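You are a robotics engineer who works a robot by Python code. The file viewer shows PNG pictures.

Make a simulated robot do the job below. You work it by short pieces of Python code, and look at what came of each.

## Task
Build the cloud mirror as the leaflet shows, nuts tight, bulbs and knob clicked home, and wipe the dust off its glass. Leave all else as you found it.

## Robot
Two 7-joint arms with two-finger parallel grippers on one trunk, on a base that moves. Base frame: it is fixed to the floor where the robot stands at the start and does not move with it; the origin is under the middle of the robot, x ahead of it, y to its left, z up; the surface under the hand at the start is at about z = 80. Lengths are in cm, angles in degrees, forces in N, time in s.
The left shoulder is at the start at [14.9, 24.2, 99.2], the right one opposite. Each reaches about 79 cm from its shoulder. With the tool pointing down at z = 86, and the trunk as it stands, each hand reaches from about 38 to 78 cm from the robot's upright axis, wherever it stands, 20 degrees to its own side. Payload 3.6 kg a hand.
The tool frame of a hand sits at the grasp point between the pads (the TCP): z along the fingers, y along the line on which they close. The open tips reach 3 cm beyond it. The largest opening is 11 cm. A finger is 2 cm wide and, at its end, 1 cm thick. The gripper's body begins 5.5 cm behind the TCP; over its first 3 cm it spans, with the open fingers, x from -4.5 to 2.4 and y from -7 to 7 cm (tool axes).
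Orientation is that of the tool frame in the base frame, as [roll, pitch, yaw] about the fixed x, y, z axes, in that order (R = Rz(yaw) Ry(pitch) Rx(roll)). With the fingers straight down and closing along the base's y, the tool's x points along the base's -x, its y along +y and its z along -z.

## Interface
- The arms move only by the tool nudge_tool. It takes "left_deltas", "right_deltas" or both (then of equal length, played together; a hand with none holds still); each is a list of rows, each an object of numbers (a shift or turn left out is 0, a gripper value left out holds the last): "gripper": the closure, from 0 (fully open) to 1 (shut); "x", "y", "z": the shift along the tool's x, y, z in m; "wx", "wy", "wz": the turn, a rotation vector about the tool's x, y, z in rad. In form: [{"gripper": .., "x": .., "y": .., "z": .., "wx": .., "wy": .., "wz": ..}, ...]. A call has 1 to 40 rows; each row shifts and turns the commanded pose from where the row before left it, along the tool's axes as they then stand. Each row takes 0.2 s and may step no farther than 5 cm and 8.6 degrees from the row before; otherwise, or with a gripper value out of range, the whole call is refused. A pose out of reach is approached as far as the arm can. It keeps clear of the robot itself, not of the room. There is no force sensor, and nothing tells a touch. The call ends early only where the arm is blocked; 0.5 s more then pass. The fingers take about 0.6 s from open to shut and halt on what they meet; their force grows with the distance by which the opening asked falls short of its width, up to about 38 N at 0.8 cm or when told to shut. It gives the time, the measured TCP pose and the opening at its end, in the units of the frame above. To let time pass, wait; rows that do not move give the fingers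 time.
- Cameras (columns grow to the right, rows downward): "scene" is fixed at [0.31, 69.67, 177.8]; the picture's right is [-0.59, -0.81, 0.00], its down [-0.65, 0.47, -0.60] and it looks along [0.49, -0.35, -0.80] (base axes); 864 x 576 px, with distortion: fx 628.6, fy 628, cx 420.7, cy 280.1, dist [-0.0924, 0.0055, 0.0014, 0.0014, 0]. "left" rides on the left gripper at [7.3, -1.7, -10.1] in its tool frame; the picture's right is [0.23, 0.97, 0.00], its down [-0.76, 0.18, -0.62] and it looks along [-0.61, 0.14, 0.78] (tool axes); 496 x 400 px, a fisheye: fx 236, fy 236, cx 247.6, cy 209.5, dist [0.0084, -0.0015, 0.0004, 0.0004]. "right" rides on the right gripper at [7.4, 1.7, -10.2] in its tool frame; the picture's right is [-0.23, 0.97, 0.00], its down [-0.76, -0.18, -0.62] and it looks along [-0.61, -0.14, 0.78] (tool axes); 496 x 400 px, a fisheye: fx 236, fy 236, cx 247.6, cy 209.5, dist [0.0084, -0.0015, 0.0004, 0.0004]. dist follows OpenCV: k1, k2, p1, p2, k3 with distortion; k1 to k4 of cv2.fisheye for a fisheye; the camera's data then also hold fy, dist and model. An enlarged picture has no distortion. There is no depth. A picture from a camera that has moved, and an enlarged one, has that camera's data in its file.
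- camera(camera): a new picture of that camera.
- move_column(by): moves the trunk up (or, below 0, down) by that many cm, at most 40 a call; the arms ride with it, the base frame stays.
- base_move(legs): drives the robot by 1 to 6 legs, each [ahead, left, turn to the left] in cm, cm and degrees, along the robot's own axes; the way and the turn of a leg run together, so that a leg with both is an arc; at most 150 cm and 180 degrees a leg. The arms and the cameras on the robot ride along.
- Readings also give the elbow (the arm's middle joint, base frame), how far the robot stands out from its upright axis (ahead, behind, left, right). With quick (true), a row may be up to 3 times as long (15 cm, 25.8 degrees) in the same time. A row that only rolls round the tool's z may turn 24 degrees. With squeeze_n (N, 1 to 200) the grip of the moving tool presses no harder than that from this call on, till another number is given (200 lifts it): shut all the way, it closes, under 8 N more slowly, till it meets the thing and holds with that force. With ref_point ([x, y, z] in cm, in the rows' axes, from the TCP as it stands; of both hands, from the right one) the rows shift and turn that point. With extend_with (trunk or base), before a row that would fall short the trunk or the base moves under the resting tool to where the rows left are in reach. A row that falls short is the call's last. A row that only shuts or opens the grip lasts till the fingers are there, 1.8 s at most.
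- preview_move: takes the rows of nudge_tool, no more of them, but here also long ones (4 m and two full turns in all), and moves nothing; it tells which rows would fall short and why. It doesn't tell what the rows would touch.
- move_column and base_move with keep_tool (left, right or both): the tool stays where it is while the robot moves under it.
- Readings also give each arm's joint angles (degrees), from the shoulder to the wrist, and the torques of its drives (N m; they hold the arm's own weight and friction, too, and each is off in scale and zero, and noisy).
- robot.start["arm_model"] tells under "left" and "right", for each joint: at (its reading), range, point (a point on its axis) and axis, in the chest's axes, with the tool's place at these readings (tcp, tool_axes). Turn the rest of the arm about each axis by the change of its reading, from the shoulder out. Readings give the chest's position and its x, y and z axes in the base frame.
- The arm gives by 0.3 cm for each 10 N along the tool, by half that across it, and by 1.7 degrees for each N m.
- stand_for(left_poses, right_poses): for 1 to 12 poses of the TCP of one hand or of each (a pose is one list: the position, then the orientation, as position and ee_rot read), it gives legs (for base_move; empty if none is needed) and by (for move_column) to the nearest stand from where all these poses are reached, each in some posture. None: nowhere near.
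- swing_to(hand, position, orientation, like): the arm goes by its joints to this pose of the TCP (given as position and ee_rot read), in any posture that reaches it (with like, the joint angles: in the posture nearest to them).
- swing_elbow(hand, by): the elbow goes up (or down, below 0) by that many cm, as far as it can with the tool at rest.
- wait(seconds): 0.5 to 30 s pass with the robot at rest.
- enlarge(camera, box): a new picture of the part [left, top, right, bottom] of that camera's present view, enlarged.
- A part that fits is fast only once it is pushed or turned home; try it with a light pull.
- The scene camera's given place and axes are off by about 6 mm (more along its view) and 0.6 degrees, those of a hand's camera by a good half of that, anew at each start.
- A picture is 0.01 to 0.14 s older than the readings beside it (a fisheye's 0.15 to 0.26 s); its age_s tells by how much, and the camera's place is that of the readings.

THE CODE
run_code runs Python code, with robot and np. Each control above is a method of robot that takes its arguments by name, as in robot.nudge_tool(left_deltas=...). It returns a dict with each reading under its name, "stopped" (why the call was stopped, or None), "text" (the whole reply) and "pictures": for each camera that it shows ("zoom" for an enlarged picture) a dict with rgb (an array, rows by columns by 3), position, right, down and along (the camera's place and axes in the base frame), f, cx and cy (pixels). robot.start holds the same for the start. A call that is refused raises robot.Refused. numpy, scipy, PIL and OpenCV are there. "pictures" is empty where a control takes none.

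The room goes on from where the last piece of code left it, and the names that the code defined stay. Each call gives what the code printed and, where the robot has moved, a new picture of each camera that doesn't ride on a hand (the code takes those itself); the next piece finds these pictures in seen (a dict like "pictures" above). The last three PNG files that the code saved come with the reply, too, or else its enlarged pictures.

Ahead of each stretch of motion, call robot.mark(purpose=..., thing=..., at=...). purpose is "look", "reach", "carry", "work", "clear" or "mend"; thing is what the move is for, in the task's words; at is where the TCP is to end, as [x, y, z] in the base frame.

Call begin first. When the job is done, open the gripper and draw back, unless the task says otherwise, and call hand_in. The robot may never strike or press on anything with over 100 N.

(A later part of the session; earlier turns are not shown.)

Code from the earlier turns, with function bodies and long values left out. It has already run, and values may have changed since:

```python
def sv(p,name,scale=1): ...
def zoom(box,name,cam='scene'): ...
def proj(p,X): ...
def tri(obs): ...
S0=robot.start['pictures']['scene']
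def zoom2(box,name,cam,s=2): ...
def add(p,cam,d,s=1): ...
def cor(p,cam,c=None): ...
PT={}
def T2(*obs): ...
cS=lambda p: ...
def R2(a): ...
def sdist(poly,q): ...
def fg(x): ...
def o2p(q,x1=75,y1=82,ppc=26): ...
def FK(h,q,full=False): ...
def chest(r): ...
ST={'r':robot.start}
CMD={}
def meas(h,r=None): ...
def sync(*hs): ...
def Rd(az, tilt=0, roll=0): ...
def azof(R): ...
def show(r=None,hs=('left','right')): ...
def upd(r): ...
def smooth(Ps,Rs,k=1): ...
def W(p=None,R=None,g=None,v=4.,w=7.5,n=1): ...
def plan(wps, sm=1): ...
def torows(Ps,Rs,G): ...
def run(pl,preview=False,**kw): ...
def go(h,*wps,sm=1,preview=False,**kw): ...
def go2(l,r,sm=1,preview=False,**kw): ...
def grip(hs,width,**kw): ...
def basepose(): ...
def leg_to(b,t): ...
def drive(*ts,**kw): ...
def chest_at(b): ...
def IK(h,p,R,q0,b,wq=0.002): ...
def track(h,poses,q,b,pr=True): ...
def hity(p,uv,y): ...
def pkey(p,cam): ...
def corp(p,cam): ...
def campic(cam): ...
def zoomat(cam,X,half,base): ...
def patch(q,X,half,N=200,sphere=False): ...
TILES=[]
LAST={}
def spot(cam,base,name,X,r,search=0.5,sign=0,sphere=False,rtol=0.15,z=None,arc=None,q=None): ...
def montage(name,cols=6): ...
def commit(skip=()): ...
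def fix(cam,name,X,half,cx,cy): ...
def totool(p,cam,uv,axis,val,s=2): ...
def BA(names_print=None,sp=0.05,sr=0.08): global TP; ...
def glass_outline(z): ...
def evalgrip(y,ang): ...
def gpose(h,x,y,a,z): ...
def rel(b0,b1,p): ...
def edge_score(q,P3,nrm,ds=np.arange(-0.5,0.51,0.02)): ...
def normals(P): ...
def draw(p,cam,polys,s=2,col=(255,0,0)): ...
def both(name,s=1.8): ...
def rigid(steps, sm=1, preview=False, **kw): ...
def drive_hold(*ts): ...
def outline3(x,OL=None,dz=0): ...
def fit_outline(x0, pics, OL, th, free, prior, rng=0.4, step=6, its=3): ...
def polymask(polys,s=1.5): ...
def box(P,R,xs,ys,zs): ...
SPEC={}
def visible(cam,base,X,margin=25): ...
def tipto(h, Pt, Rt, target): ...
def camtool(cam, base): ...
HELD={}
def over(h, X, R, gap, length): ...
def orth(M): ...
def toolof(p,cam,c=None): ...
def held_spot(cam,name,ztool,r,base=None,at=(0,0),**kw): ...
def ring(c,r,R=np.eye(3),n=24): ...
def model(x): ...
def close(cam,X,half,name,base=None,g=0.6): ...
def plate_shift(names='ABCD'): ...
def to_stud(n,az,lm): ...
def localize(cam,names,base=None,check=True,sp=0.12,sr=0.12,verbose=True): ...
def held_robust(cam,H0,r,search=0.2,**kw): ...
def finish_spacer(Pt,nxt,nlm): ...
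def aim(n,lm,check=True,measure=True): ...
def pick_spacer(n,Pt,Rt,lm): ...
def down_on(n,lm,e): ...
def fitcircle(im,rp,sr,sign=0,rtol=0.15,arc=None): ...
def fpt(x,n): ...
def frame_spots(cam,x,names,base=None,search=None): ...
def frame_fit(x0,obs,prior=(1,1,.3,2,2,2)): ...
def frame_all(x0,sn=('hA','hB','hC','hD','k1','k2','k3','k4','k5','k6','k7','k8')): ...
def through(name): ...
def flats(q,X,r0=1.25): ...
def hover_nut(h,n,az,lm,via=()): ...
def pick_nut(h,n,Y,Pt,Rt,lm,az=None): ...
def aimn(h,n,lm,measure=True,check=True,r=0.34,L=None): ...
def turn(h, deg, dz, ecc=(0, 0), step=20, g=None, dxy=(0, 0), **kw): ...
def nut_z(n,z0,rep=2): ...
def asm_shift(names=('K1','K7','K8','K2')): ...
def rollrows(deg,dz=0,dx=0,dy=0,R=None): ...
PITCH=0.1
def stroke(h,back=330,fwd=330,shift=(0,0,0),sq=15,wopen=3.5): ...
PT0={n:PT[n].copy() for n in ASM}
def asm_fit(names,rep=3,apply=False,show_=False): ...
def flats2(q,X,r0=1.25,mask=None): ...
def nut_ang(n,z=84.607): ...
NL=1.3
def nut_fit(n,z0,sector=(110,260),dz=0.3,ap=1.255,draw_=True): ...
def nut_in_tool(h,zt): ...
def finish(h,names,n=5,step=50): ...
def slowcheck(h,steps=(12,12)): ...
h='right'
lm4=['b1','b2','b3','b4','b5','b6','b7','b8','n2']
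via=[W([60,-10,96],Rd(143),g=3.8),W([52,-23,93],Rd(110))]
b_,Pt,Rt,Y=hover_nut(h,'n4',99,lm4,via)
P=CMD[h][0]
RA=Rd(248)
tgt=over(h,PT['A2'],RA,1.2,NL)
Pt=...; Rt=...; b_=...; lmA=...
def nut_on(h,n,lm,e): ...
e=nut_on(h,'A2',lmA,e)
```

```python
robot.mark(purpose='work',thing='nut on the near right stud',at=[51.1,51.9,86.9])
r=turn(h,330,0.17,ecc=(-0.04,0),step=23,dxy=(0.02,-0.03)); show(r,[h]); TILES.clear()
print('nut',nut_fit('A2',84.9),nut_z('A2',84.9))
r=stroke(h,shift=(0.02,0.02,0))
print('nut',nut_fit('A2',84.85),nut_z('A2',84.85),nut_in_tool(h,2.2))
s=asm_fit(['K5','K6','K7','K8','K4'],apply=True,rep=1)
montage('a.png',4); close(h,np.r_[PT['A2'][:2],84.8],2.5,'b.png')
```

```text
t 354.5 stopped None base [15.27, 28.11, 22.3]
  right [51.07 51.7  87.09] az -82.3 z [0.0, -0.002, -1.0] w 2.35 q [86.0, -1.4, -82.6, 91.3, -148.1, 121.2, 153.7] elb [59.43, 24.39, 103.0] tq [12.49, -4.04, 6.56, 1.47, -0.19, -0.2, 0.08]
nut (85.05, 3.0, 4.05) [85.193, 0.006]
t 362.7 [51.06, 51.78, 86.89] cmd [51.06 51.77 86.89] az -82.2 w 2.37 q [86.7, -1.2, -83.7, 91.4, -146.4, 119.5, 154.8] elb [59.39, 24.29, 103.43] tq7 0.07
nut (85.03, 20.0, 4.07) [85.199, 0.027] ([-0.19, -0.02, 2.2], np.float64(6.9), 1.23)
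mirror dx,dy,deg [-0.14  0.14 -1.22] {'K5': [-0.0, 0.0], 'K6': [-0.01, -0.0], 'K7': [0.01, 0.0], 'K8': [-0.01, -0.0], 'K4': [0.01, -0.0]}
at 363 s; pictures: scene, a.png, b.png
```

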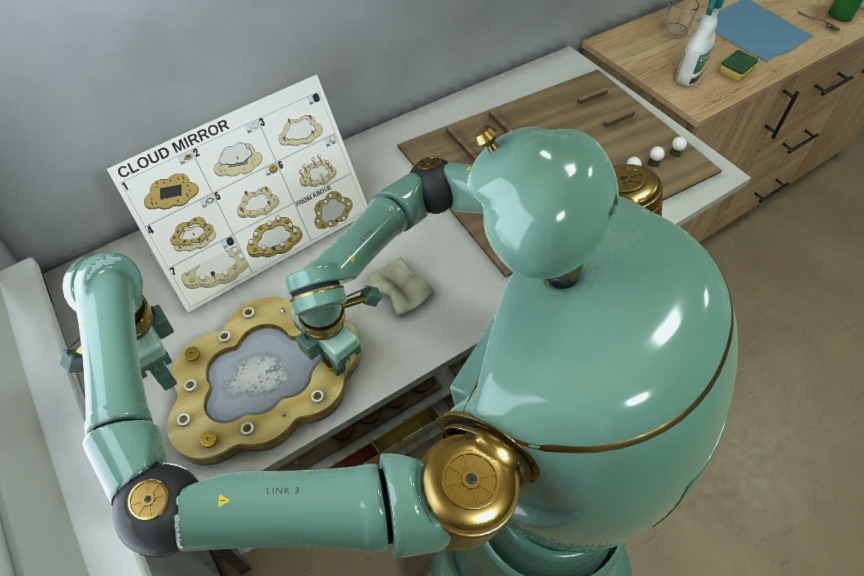

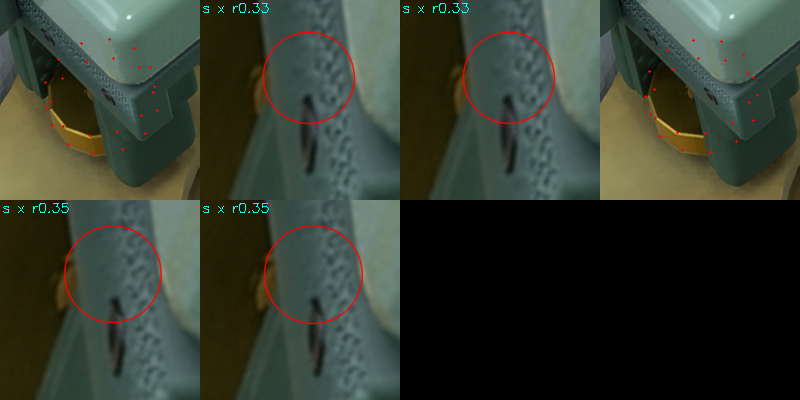

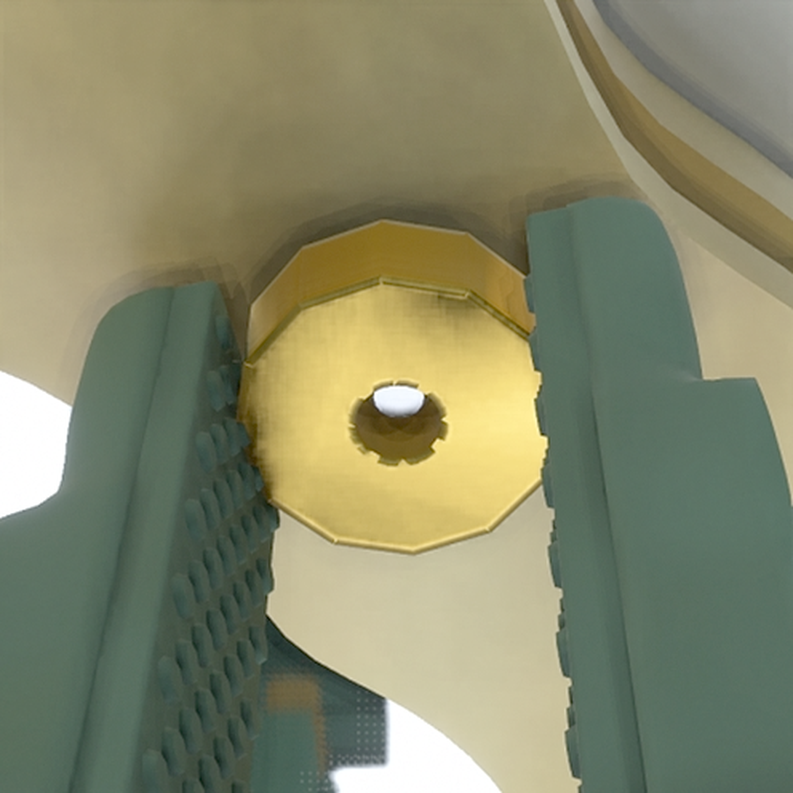

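```python
TILES.clear()
r=stroke(h,shift=(0,0.03,0.05)); print(nut_in_tool(h,2.15))
close(h,np.r_[PT['A2'][:2],84.7],2.5,'a.png')
r=stroke(h,shift=(0,0,0.03)); print(nut_in_tool(h,2.15))
s=asm_fit(['K5','K6','K7','K8','K4'],apply=True,rep=1)
close(h,np.r_[PT['A2'][:2],84.6],2.5,'b.png')
```

```text
t 370.7 [51.18, 51.84, 86.94] cmd [51.06 51.8  86.85] az -82.0 w 2.35 q [87.1, -1.2, -84.2, 91.4, -145.5, 118.5, 155.3] elb [60.17, 24.33, 103.6] tq7 0.0
([-0.06, -0.02, 2.15], np.float64(-7.8), 1.22)
t 378.8 [51.08, 51.8, 86.82] cmd [51.06 51.8  86.79] az -82.3 w 2.45 q [87.7, -1.1, -85.2, 91.3, -144.0, 116.9, 156.7] elb [59.71, 24.06, 103.75] tq7 0.02
([-0.13, -0.04, 2.15], np.float64(-2.6), 1.225)
mirror dx,dy,deg [-0.13  0.14 -1.17] {'K5': [-0.0, 0.0], 'K6': [-0.01, -0.0], 'K7': [0.01, 0.01], 'K8': [-0.01, -0.0], 'K4': [0.01, -0.0]}
at 379 s; pictures: scene, a.png, b.png
```

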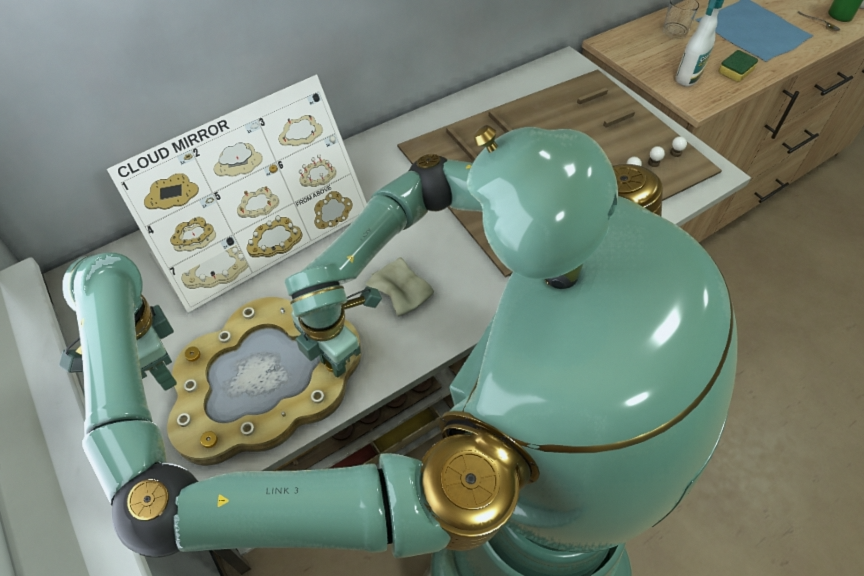

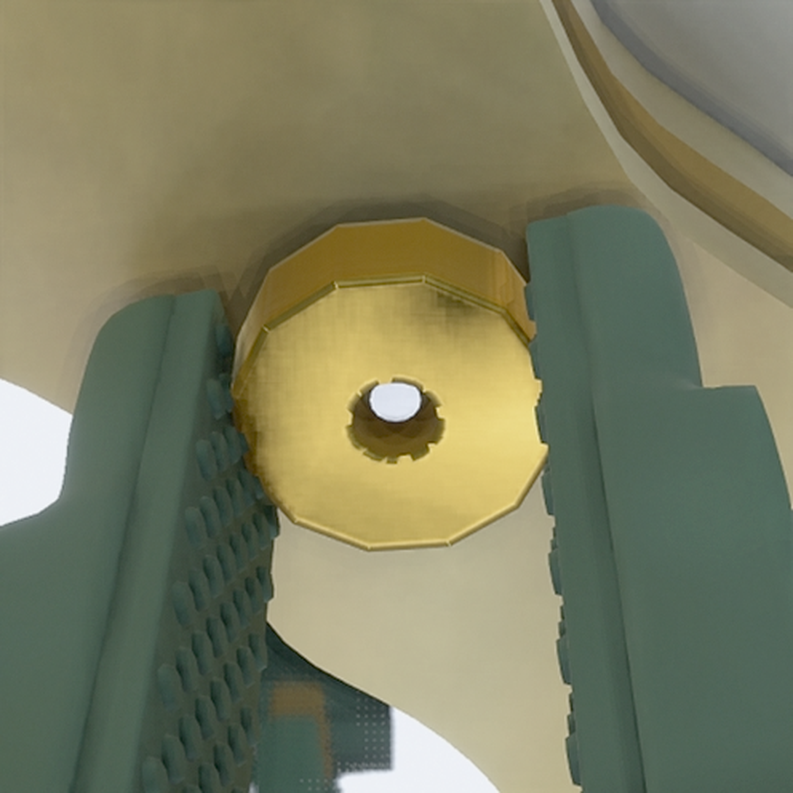

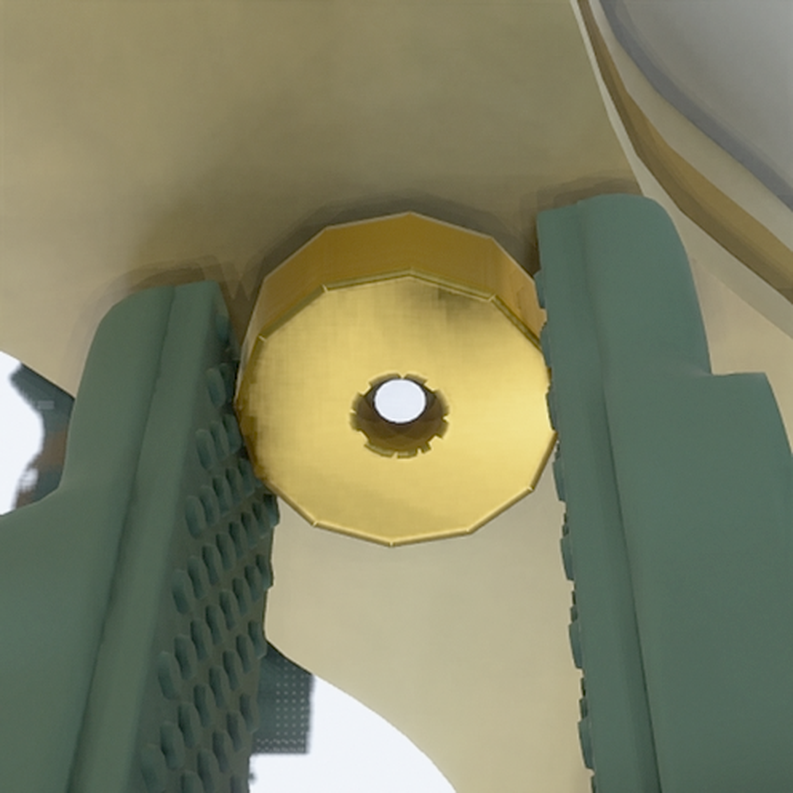

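```python
def tighten(h,names,first=100,zt=2.15,maxdeg=320):
    s0=asm_fit(names,apply=True,rep=1); done=0; step=first; last=None; peak=0
    while done+step<=maxdeg:
        r=turn(h,step,PITCH*step/360 if step>15 else 0,step=20 if step>15 else 4); done+=step
        tq=abs(r[h+'_joint torques'][6]); ni=nut_in_tool(h,zt); az=azof(meas(h)[1]); ph=(az+ni[1])%30; peak=max(peak,tq)
        s=asm_fit(names,apply=True,rep=1)
        print('  turned',done,'az %.1f'%az,'J7',r[h+'_joint angles'][6],'w',r[h+'_grip_width'],'tq7',tq,'nut',ni,'phase %.1f'%ph)
        if abs(s[2]-s0[2])>1.0: print('mirror turns'); break
        if step<=15 and last is not None and abs((ph-last+15)%30-15)<4 and peak>0.4: print('slips'); break
        last=ph if step<=15 else None
        step=12 if peak>0.2 else 40
r=stroke(h,back=300,fwd=0,shift=(0,0,0.02),sq=200)
tighten(h,['K5','K6','K7','K8','K4'])
close(h,np.r_[PT['A2'][:2],84.6],2.5,'b.png')
```

```text
t 383.0 [51.08, 51.76, 86.78] cmd [51.06 51.8  86.81] az -141.7 w 2.35 q [112.4, -4.7, -111.2, 91.0, -102.4, 80.5, -127.0] elb [59.66, 26.18, 116.08] tq7 0.0
mirror dx,dy,deg [-0.13  0.13 -1.17] {'K5': [-0.0, 0.0], 'K6': [-0.01, -0.0], 'K7': [0.01, 0.0], 'K8': [-0.01, -0.0], 'K4': [0.01, -0.0]}
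mirror dx,dy,deg [-0.13  0.13 -1.17] {'K5': [-0.0, 0.0], 'K6': [-0.01, 0.0], 'K7': [0.01, 0.01], 'K8': [-0.01, -0.0], 'K4': [0.01, -0.0]}
  turned 100 az 117.9 J7 -28.3 w 2.34 tq7 0.08 nut ([-0.19, 0.03, 2.15], np.float64(-3.7), 1.22) phase 24.2
mirror dx,dy,deg [-0.13  0.13 -1.17] {'K5': [-0.0, 0.0], 'K6': [-0.01, -0.0], 'K7': [0.01, 0.01], 'K8': [-0.01, -0.0], 'K4': [0.01, -0.0]}
  turned 140 az 78.1 J7 10.3 w 2.34 tq7 0.06 nut ([-0.18, -0.1, 2.15], np.float64(-0.2), 1.24) phase 17.9
mirror dx,dy,deg [-0.13  0.13 -1.17] {'K5': [-0.0, 0.0], 'K6': [-0.01, -0.0], 'K7': [0.01, 0.01], 'K8': [-0.01, -0.0], 'K4': [0.01, -0.0]}
  turned 180 az 38.7 J7 48.0 w 2.34 tq7 0.56 nut ([-0.18, -0.08, 2.15], np.float64(-1.9), 1.225) phase 6.8
mirror dx,dy,deg [-0.14  0.13 -1.21] {'K5': [-0.0, 0.0], 'K6': [-0.01, -0.0], 'K7': [0.01, 0.0], 'K8': [-0.01, -0.0], 'K4': [0.0, -0.0]}
  turned 192 az 26.9 J7 58.6 w 2.43 tq7 0.51 nut ([-0.08, -0.12, 2.15], np.float64(3.6), 1.235) phase 0.5
mirror dx,dy,deg [-0.14  0.13 -1.22] {'K5': [-0.0, 0.0], 'K6': [-0.01, -0.0], 'K7': [0.01, 0.01], 'K8': [-0.01, -0.0], 'K4': [0.01, -0.0]}
  turned 204 az 14.4 J7 70.3 w 2.46 tq7 0.35 nut ([-0.18, -0.1, 2.15], np.float64(-14.1), 1.235) phase 0.3
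slips
at 389 s; pictures: scene, b.png
```

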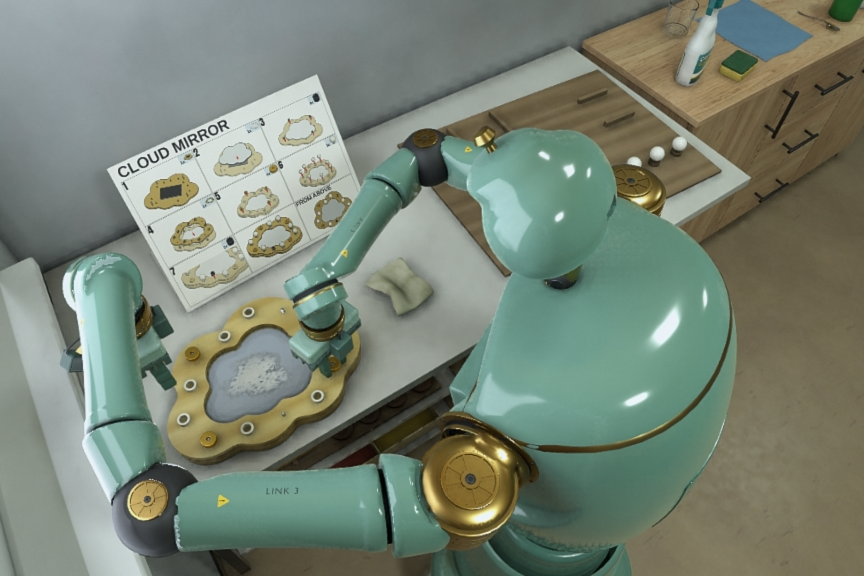

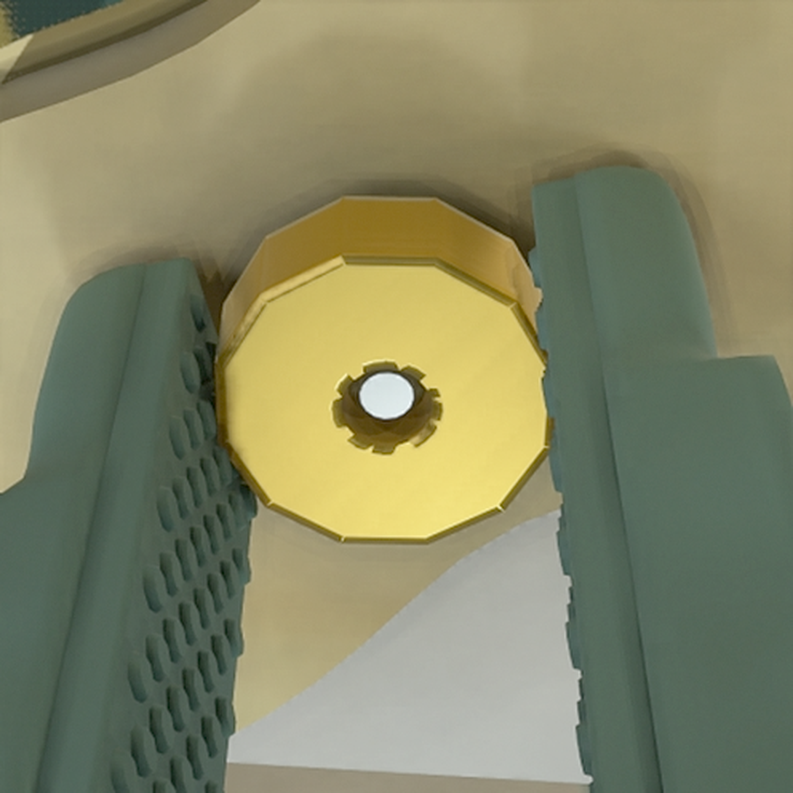

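```python
robot.mark(purpose='reach',thing='fourth nut',at=[59.6,-19.3,84.3])
lm2=['b1','b2','b3','b4','b6','b7','b8']
P=CMD[h][0]
via=[W(g=3.6,n=2),W(P+[0,0,3],v=2),W([54,45,93],Rd(13)),W([60,30,93],Rd(12)),W([63,9,93],Rd(10)),W([60.5,-13,93],Rd(9))]
TILES.clear()
b_,Pt,Rt,Y=hover_nut(h,'n2',9,lm2,via)
print('A',nut_z('A2',84.6),nut_fit('A2',84.6))
montage('a.png',4); sv(b_,'b.png',1.5)
```

```text
t 395.5 stopped None base [15.28, 28.11, 22.3]
  right [ 59.7  -19.26  86.71] az 9.1 z [0.001, 0.004, -1.0] w 3.79 q [110.2, 122.7, -103.3, 109.8, -128.0, 102.4, -30.7] elb [31.01, -21.51, 108.44] tq [-0.58, -2.74, 6.91, 0.28, -0.04, 0.03, -0.05]
right true TCP [ 59.62 -19.15  86.87] reading-true [ 0.08 -0.11 -0.16] cmd-true [ 0.02 -0.16  0.32] z [0.002, 0.003, -1.0] {'b2': 0.04, 'b3': 0.01}
n2 [ 59.62 -19.2   81.98] [-0.02  0.11  0.  ]
flats (np.float32(4.37359), np.float64(14.0), np.float64(1.25))
A [84.574, 0.004] (84.57, 1.0, 7.53)
at 395 s; pictures: scene, a.png, b.png
```

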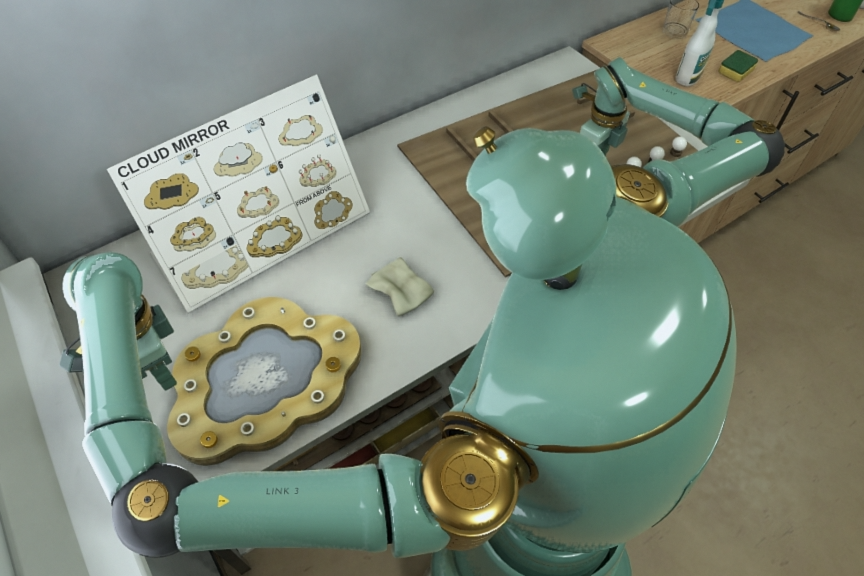

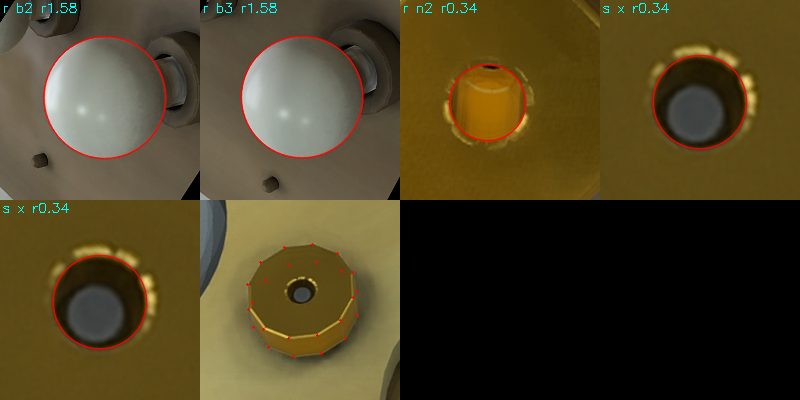

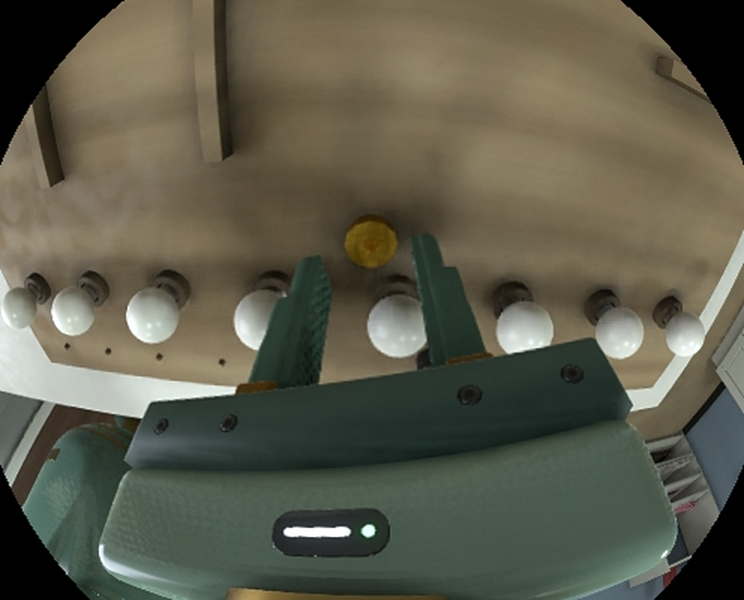

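```python
TILES.clear()
b_,Pt,Rt=localize(h,['b2','b3','b7','b8'],check=False); LAST.clear()
Y=spot(h,b_,'n2',PT['n2'],**SPEC['n2']); LAST.clear(); print(Y)
pick_nut(h,'n2',Y,Pt,Rt,lm2,az=14)
P=CMD[h][0]; RB=Rd(218); tgt=over(h,PT['B2'],RB,1.2,NL)
path=[(P+[0,0,2.5],14),(P+[0.5,0.5,7.5],16),([62,-6,93],45),([64,9,93],88),([65,30,93],150),(tgt+[0,-2,3],210),(tgt+[0,0,1.2],218),(tgt,218)]
q=track(h,[(p,Rd(a)) for p,a in path],np.array(ST['r']['right_joint angles']),basepose())
montage('a.png',5)
```

```text
right true TCP [ 59.7  -19.25  86.97] reading-true [-0.   -0.01 -0.26] cmd-true [-0.06 -0.06  0.21] z [0.002, 0.002, -1.0] {'b2': 0.03, 'b3': 0.0, 'b7': 0.02, 'b8': 0.01}
[ 59.65 -19.3   81.98]
right true TCP [ 59.65 -19.33  84.1 ] reading-true [-0.04 -0.07  0.05] cmd-true [-0.07 -0.04  0.39] z [-0.005, 0.005, -1.0] {'b3': 0.02, 'b4': 0.02}
w 2.54 held [-0.03 -0.02  2.13] by place [0.01 0.   2.13]
right [ 59.58 -19.36  86.99] az14 err 0.00 [ 110.  122. -104.  110. -128.  102.  -35.] elb [ 31. -22. 109.] j5 [ 40. -23. 108.]
right [ 60.08 -18.86  91.99] az16 err 0.00 [ 105.  121.  -92.  111. -127.  110.  -40.] elb [ 31. -22. 111.] j5 [ 41. -23. 111.]
right [62. -6. 93.] az45 err 0.00 [ 104.  110.  -91.  126. -126.  111.  -43.] elb [ 38. -22. 111.] j5 [ 47. -18. 112.]
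right [64.  9. 93.] az88 err 0.00 [ 104.   84.  -91.  130. -125.  110.  -55.] elb [ 51. -17. 112.] j5 [ 57.  -9. 112.]
right [65. 30. 93.] az150 err 0.00 [ 107.   43.  -95.  113. -121.  105.  -91.] elb [ 63.   1. 113.] j5 [ 66.  10. 113.]
right [66.28 51.34 92.06] az-150 err 0.00 [ 107.    2.  -99.   66. -113.  101. -155.] elb [ 61.  23. 114.] j5 [ 65.  32. 113.]
right [66.28 53.34 90.26] az-142 err 0.00 [ 105.   -3. -101.   59. -112.   99. -165.] elb [ 60.  25. 113.] j5 [ 64.  34. 112.]
right [66.28 53.34 89.06] az-142 err 0.00 [ 104.   -3. -102.   59. -111.   97. -164.] elb [ 60.  25. 112.] j5 [ 64.  34. 111.]
at 398 s; pictures: scene, a.png
```

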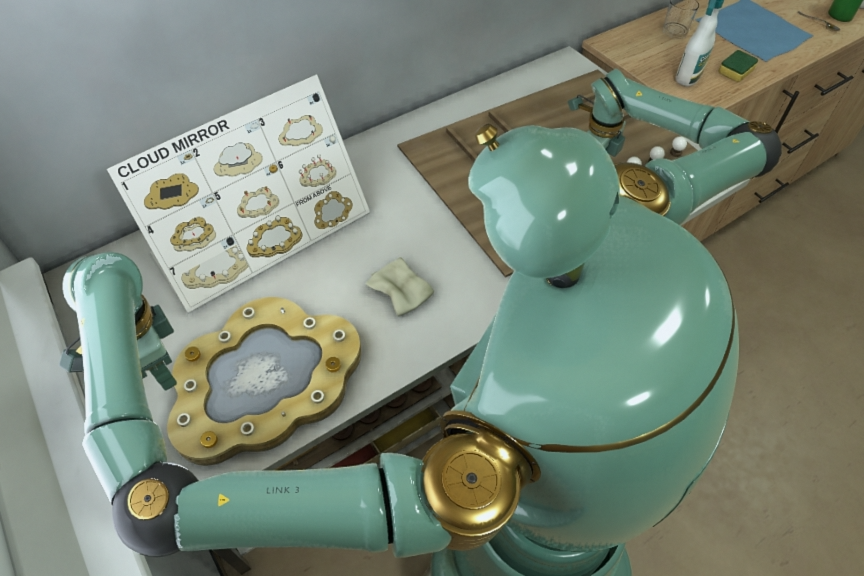

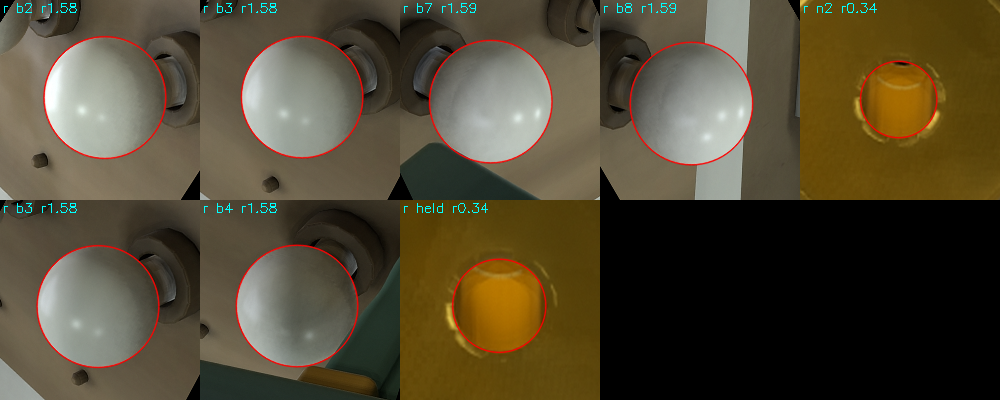

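```python
print(nut_in_tool(h,2.13))
robot.mark(purpose='carry',thing='fourth nut',at=[float(v) for v in tgt.round(1)])
r=go(h,*[W(p,Rd(a),v=v,w=8.3) for (p,a),v in zip(path,[1.2,3,4,4,4,3.5,2,1.2])]); show(r,[h])
lmB=['K1','K2','K3','K4','K5','K8','PIN']; TILES.clear()
b_,e,Pt,Rt=aimn(h,'B2',lmB); LAST.clear(); sv(b_,'b.png',1.5)
montage('a.png',5)
```

```text
([-0.03, -0.02, 2.13], np.float64(0.1), 1.255)
t 405.4 stopped None base [15.28, 28.12, 22.3]
  right [66.25 53.48 88.84] az -141.8 z [-0.001, 0.004, -1.0] w 2.54 q [104.7, -2.5, -102.2, 60.0, -110.8, 96.2, -163.2] elb [60.32, 25.32, 112.01] tq [16.79, 0.24, 5.95, -0.76, -0.11, 0.01, 0.03]
right true TCP [66.3  53.44 88.8 ] reading-true [-0.05  0.04  0.04] cmd-true [-0.02 -0.1   0.26] z [-0.001, 0.005, -1.0] {'K3': 0.0}
held [-0.02 -0.01  2.13] to go [-0.   -0.12 -0.94]
at 405 s; pictures: scene, b.png, a.png
```

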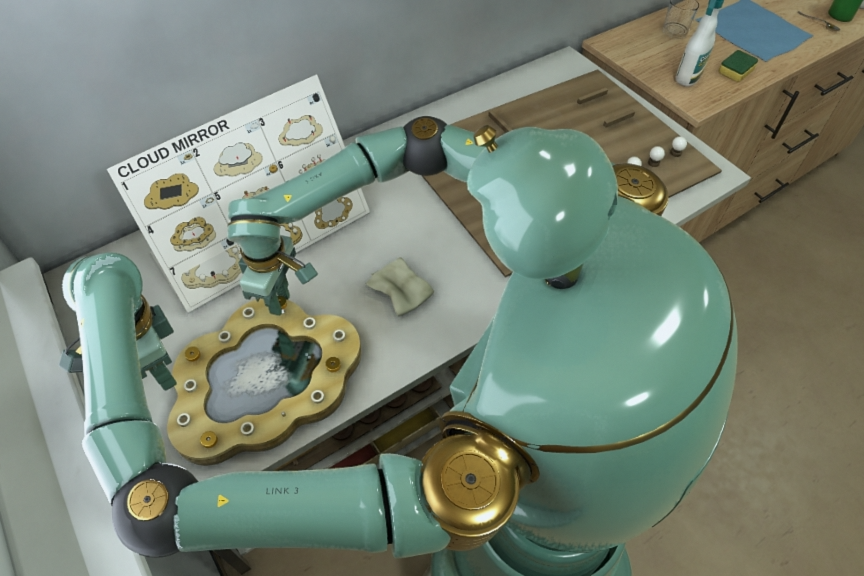

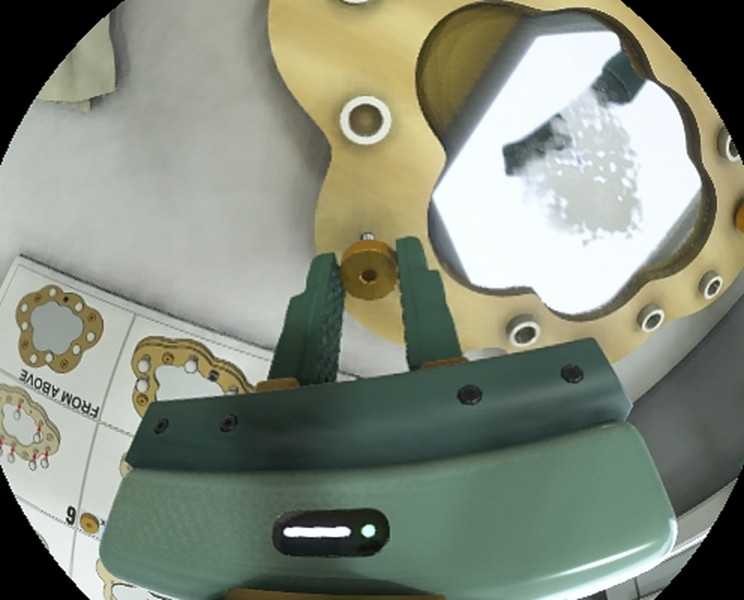

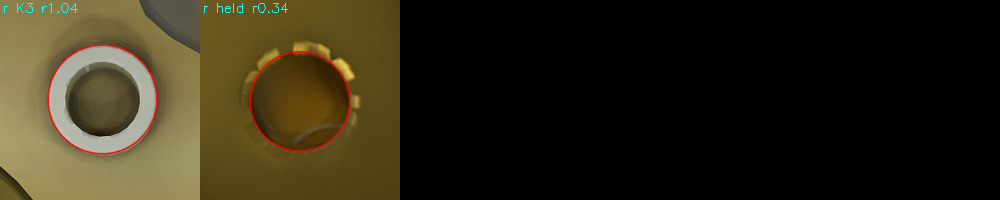

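```python
TILES.clear(); lmB=['K3','K5','K6','K7']
_vis=visible
def nut_on(h,n,lm,e,check=True):
    r=go(h,W(CMD[h][0]+e*[.9,.9,1]+[0,0,0.25],v=0.4)); TILES.clear()
    b_,e,Pt,Rt=aimn(h,n,lm,measure=False,check=check); LAST.clear(); montage('b.png',5)
    if np.hypot(*e[:2])>0.16: return e
    p=CMD[h][0]+e*[.8,.8,1]
    r=go(h,W(p+[0,0,0.12],v=0.15),W(p-[0,0,0.68],v=0.25)); show(r,[h])
    b_,e,Pt,Rt=aimn(h,n,lm,measure=False,check=check); LAST.clear(); TILES.clear()
    close(h,np.r_[PT[n][:2],85],2.5,'a.png'); return e
b_,e,Pt,Rt=aimn(h,'B2',lmB,measure=False,check=False); LAST.clear()
e=nut_on(h,'B2',['K3','K6','K7'],e,check=False)
```

```text
right true TCP [66.3  53.44 88.77] reading-true [-0.05  0.04  0.07] cmd-true [-0.03 -0.1   0.28] z [-0.001, 0.004, -1.0] {'K3': 0.01, 'K5': 0.01, 'K6': 0.01, 'K7': 0.01}
held [-0.02 -0.01  2.13] to go [-0.01 -0.11 -0.92]
right true TCP [66.28 53.31 88.2 ] reading-true [-0.04 -0.03 -0.05] cmd-true [-0.01 -0.07  0.19] z [-0.001, 0.006, -1.0] {'K3': 0.0, 'K6': 0.0, 'K7': 0.02}
held [-0.02 -0.01  2.13] to go [ 0.02  0.01 -0.34]
t 408.0 stopped None base [15.27, 28.11, 22.3]
  right [66.32 53.27 87.25] az -141.8 z [-0.001, 0.004, -1.0] w 2.54 q [103.0, -2.5, -102.8, 59.7, -111.3, 94.6, -162.5] elb [60.39, 25.32, 111.1] tq [17.24, 0.8, 5.7, -1.3, -0.12, 0.06, -0.03]
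right true TCP [66.33 53.34 87.25] reading-true [-0.01 -0.07  0.  ] cmd-true [-0.05 -0.09  0.12] z [-0.002, 0.005, -1.0] {'K3': 0.0, 'K6': 0.02, 'K7': 0.01}
held [-0.02 -0.01  2.13] to go [-0.03 -0.01  0.61]
at 408 s; pictures: scene, b.png, a.png
```

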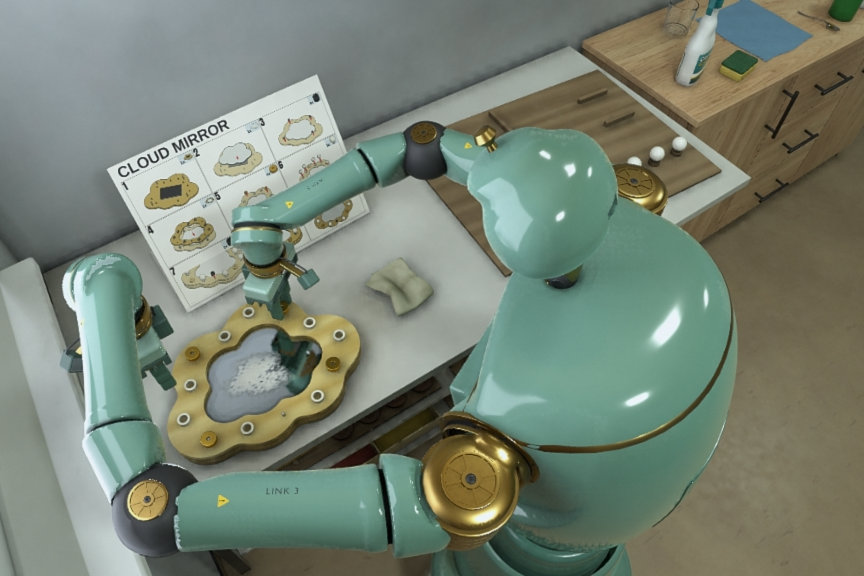

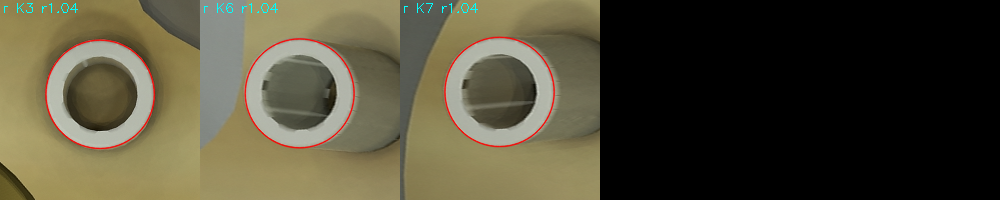

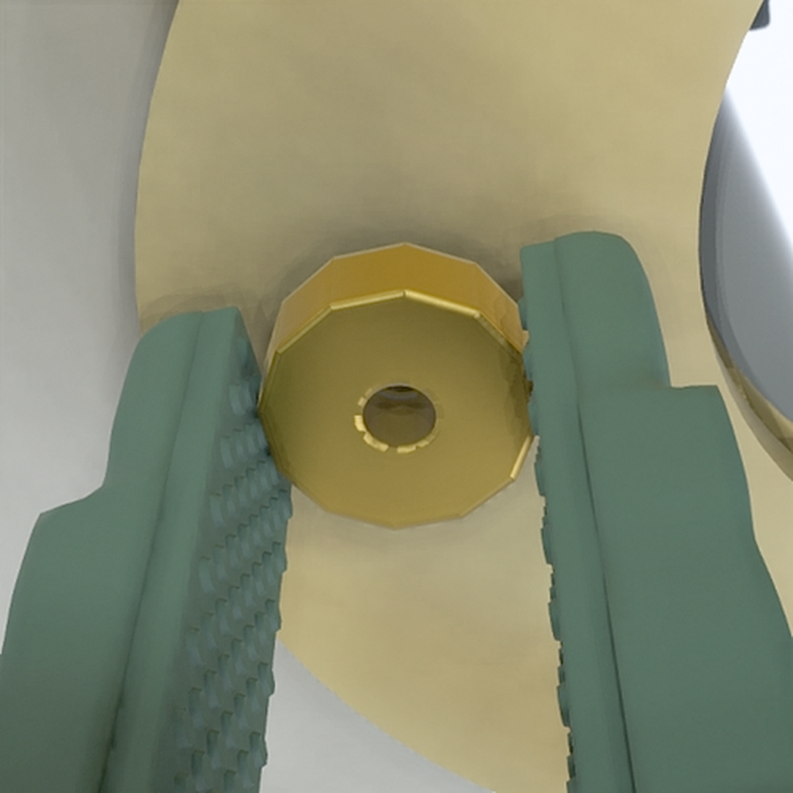

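```python
robot.mark(purpose='work',thing='nut on the far right stud',at=[66.3,53.3,86.9])
r=turn(h,330,0.22,ecc=(-0.02,0),step=23,dxy=(-0.02,0.0)); show(r,[h]); TILES.clear()
print(nut_in_tool(h,2.15))
r=stroke(h,shift=(0,0.02,0)); print(nut_in_tool(h,2.15))
s=asm_fit(['K1','K2','K5','K6','K7','K8'],apply=True,rep=1)
close(h,np.r_[PT['B2'][:2],84.8],2.5,'b.png')
```

```text
t 411.8 stopped None base [15.28, 28.12, 22.3]
  right [66.33 53.39 87.18] az -112.0 z [0.001, 0.003, -1.0] w 2.54 q [89.5, -2.4, -78.2, 59.9, -145.6, 114.9, 156.9] elb [60.01, 24.55, 104.96] tq [14.85, -1.33, 4.93, 1.34, -0.03, 0.53, 0.04]
([-0.03, -0.01, 2.15], np.float64(0.3), 1.255)
t 419.9 [66.36, 53.29, 86.93] cmd [66.27 53.26 87.05] az -111.8 w 2.4 q [90.8, -2.5, -80.7, 59.1, -142.0, 112.9, 157.7] elb [59.9, 24.97, 105.81] tq7 0.08
([-0.08, -0.01, 2.15], np.float64(-2.9), 1.255)
mirror dx,dy,deg [-0.12  0.11 -1.22] {'K1': [0.0, 0.0], 'K2': [0.0, 0.01], 'K5': [0.0, -0.0], 'K6': [-0.01, -0.0], 'K7': [0.01, 0.0], 'K8': [-0.01, -0.01]}
at 420 s; pictures: scene, b.png
```

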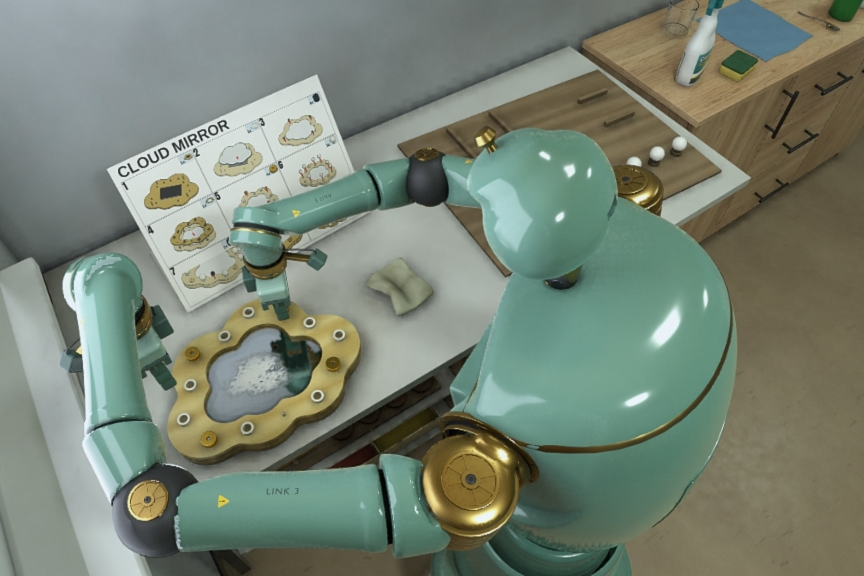

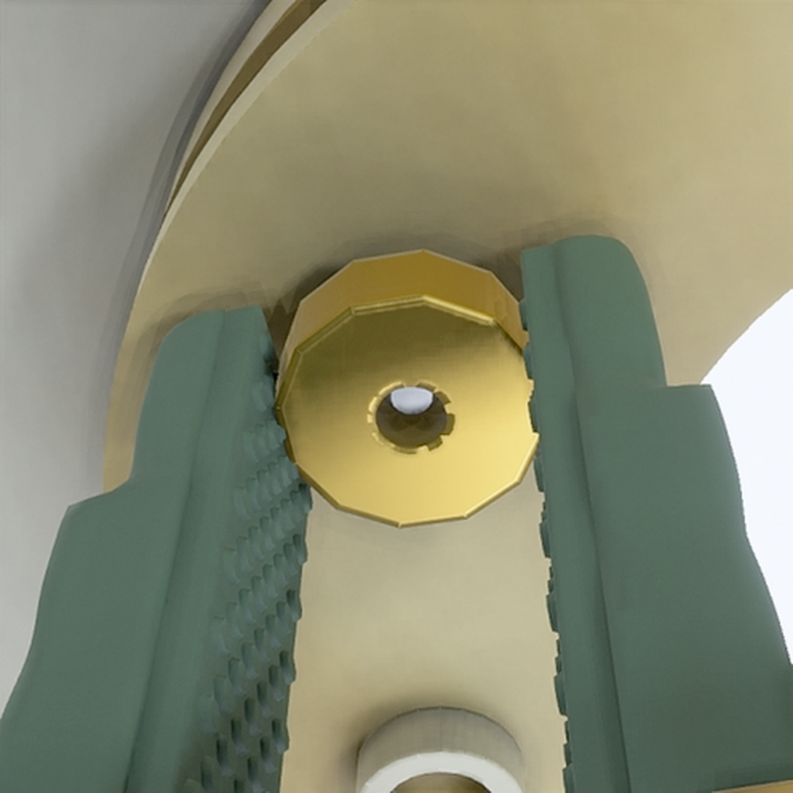

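```python
r=stroke(h,shift=(0,0,0.04)); print(nut_in_tool(h,2.15))
r=stroke(h,shift=(0,0,0.03)); print(nut_in_tool(h,2.15))
close(h,np.r_[PT['B2'][:2],84.65],2.5,'a.png')
r=stroke(h,back=330,fwd=0,shift=(0,0,0.02),sq=200)
tighten(h,['K1','K2','K6','K7','K8'],first=100)
close(h,np.r_[PT['B2'][:2],84.6],2.5,'b.png')
```

```text
t 428.0 [66.15, 53.45, 86.77] cmd [66.27 53.26 87.  ] az -112.0 w 2.35 q [90.7, -2.5, -81.4, 59.1, -141.1, 111.7, 158.5] elb [59.7, 24.91, 105.85] tq7 0.04
([-0.05, -0.03, 2.15], np.float64(7.6), 1.22)
t 435.9 [66.24, 53.25, 86.67] cmd [66.27 53.26 86.94] az -112.1 w 2.35 q [91.2, -2.4, -82.4, 59.0, -139.8, 111.1, 159.0] elb [60.1, 24.87, 105.89] tq7 -0.02
([-0.12, -0.03, 2.15], np.float64(-7.0), 1.205)
t 440.4 [66.31, 53.32, 86.61] cmd [66.27 53.26 86.96] az -141.8 w 2.42 q [105.8, -3.9, -109.5, 58.9, -102.7, 89.4, -161.6] elb [60.06, 25.77, 112.59] tq7 0.05
mirror dx,dy,deg [-0.12  0.11 -1.24] {'K1': [0.0, 0.0], 'K2': [0.0, 0.01], 'K6': [-0.0, -0.01], 'K7': [0.01, 0.0], 'K8': [-0.01, -0.01]}
mirror dx,dy,deg [-0.12  0.11 -1.23] {'K1': [0.0, 0.0], 'K2': [0.0, 0.01], 'K6': [-0.01, -0.01], 'K7': [0.01, -0.0], 'K8': [-0.01, -0.01]}
  turned 100 az 118.1 J7 -62.1 w 2.42 tq7 0.11 nut ([-0.13, -0.03, 2.15], np.float64(-8.3), 1.285) phase 19.8
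mirror dx,dy,deg [-0.12  0.11 -1.24] {'K1': [0.0, 0.0], 'K2': [0.0, 0.01], 'K6': [0.0, -0.01], 'K7': [0.01, 0.0], 'K8': [-0.01, -0.0]}
  turned 140 az 77.8 J7 -22.4 w 2.42 tq7 0.11 nut ([-0.17, -0.11, 2.15], np.float64(-7.2), 1.22) phase 10.6
mirror dx,dy,deg [-0.12  0.11 -1.24] {'K1': [0.0, 0.0], 'K2': [0.0, 0.01], 'K6': [0.0, -0.01], 'K7': [0.01, 0.0], 'K8': [-0.01, -0.01]}
  turned 180 az 38.3 J7 16.4 w 2.33 tq7 0.37 nut ([-0.24, -0.09, 2.15], np.float64(7.1), 1.235) phase 15.4
mirror dx,dy,deg [-0.13  0.11 -1.33] {'K1': [0.0, 0.0], 'K2': [0.0, 0.01], 'K6': [-0.0, -0.01], 'K7': [0.01, 0.0], 'K8': [-0.01, -0.01]}
  turned 192 az 26.8 J7 27.2 w 2.33 tq7 0.52 nut ([-0.25, -0.03, 2.15], np.float64(9.4), 1.235) phase 6.2
mirror dx,dy,deg [-0.13  0.1  -1.33] {'K1': [0.0, 0.0], 'K2': [0.0, 0.01], 'K6': [-0.0, -0.01], 'K7': [0.01, 0.0], 'K8': [-0.01, -0.01]}
  turned 204 az 15.2 J7 38.2 w 2.35 tq7 0.69 nut ([-0.26, -0.08, 2.15], np.float64(10.3), 1.21) phase 25.5
mirror dx,dy,deg [-0.13  0.1  -1.33] {'K1': [0.0, 0.0], 'K2': [0.0, 0.01], 'K6': [-0.0, -0.01], 'K7': [0.01, 0.0], 'K8': [-0.01, -0.01]}
  turned 216 az 3.0 J7 49.8 w 2.46 tq7 0.48 nut ([-0.26, -0.07, 2.15], np.float64(-8.1), 1.245) phase 24.9
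slips
at 447 s; pictures: scene, a.png, b.png
```

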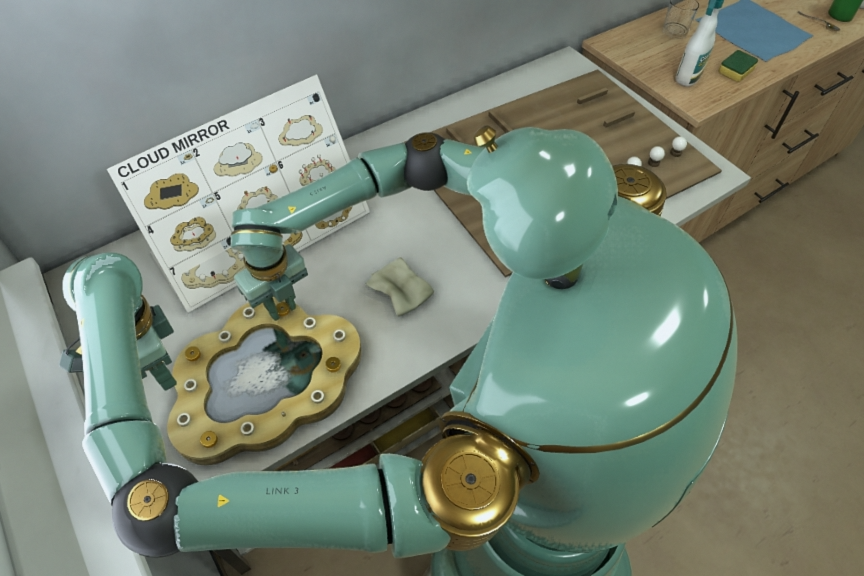

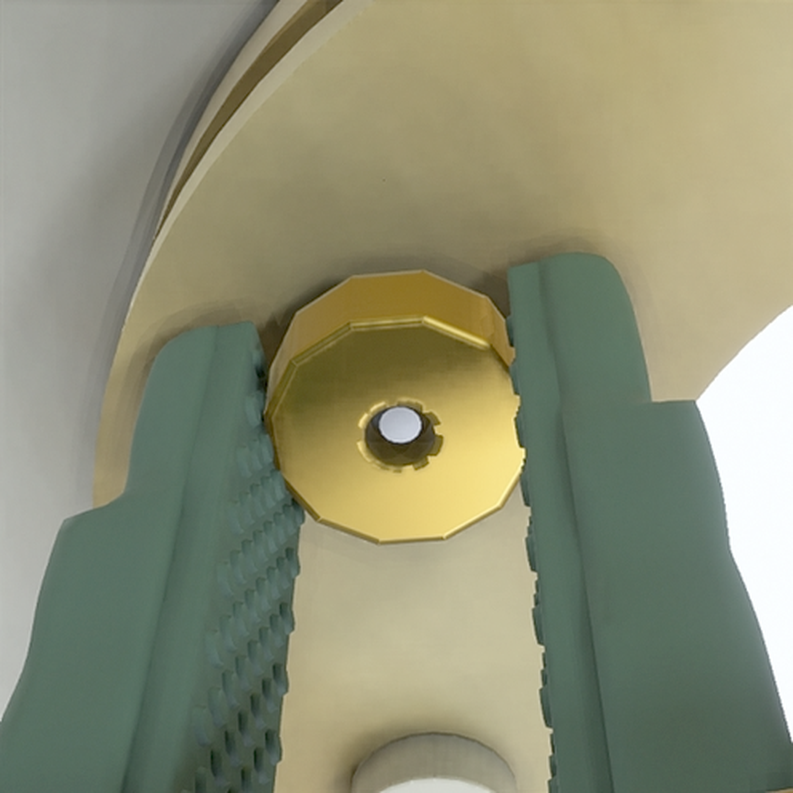

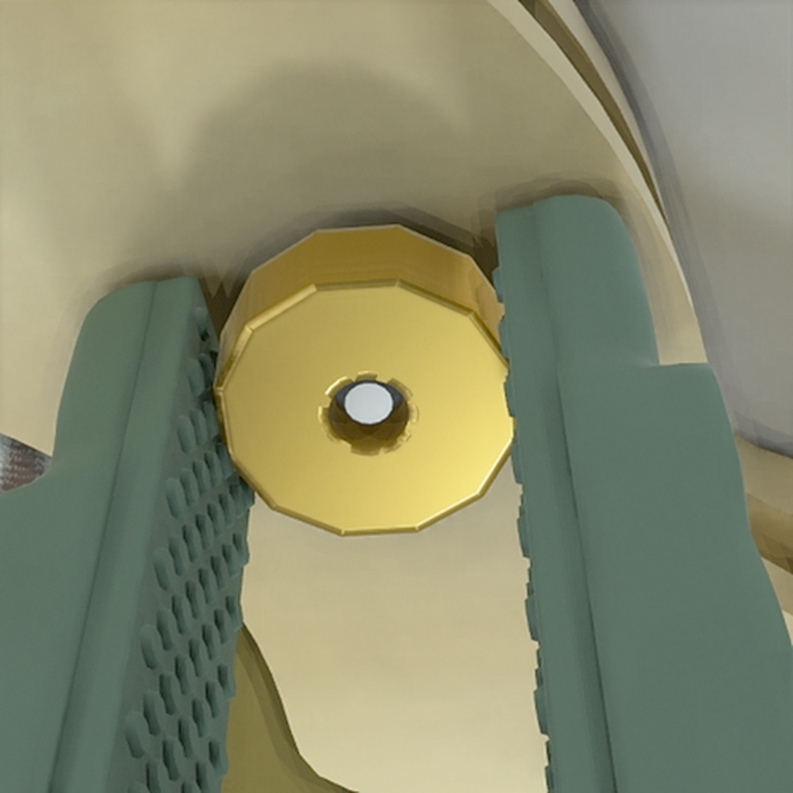

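```python
zoom([170,235,260,305],'a.png')
close('left',PT['K6'],1.6,'b.png')
close('scene',PT['K1'],1.6,'c.png',S0)
```

```text
at 447 s; pictures: a.png, b.png, c.png
```

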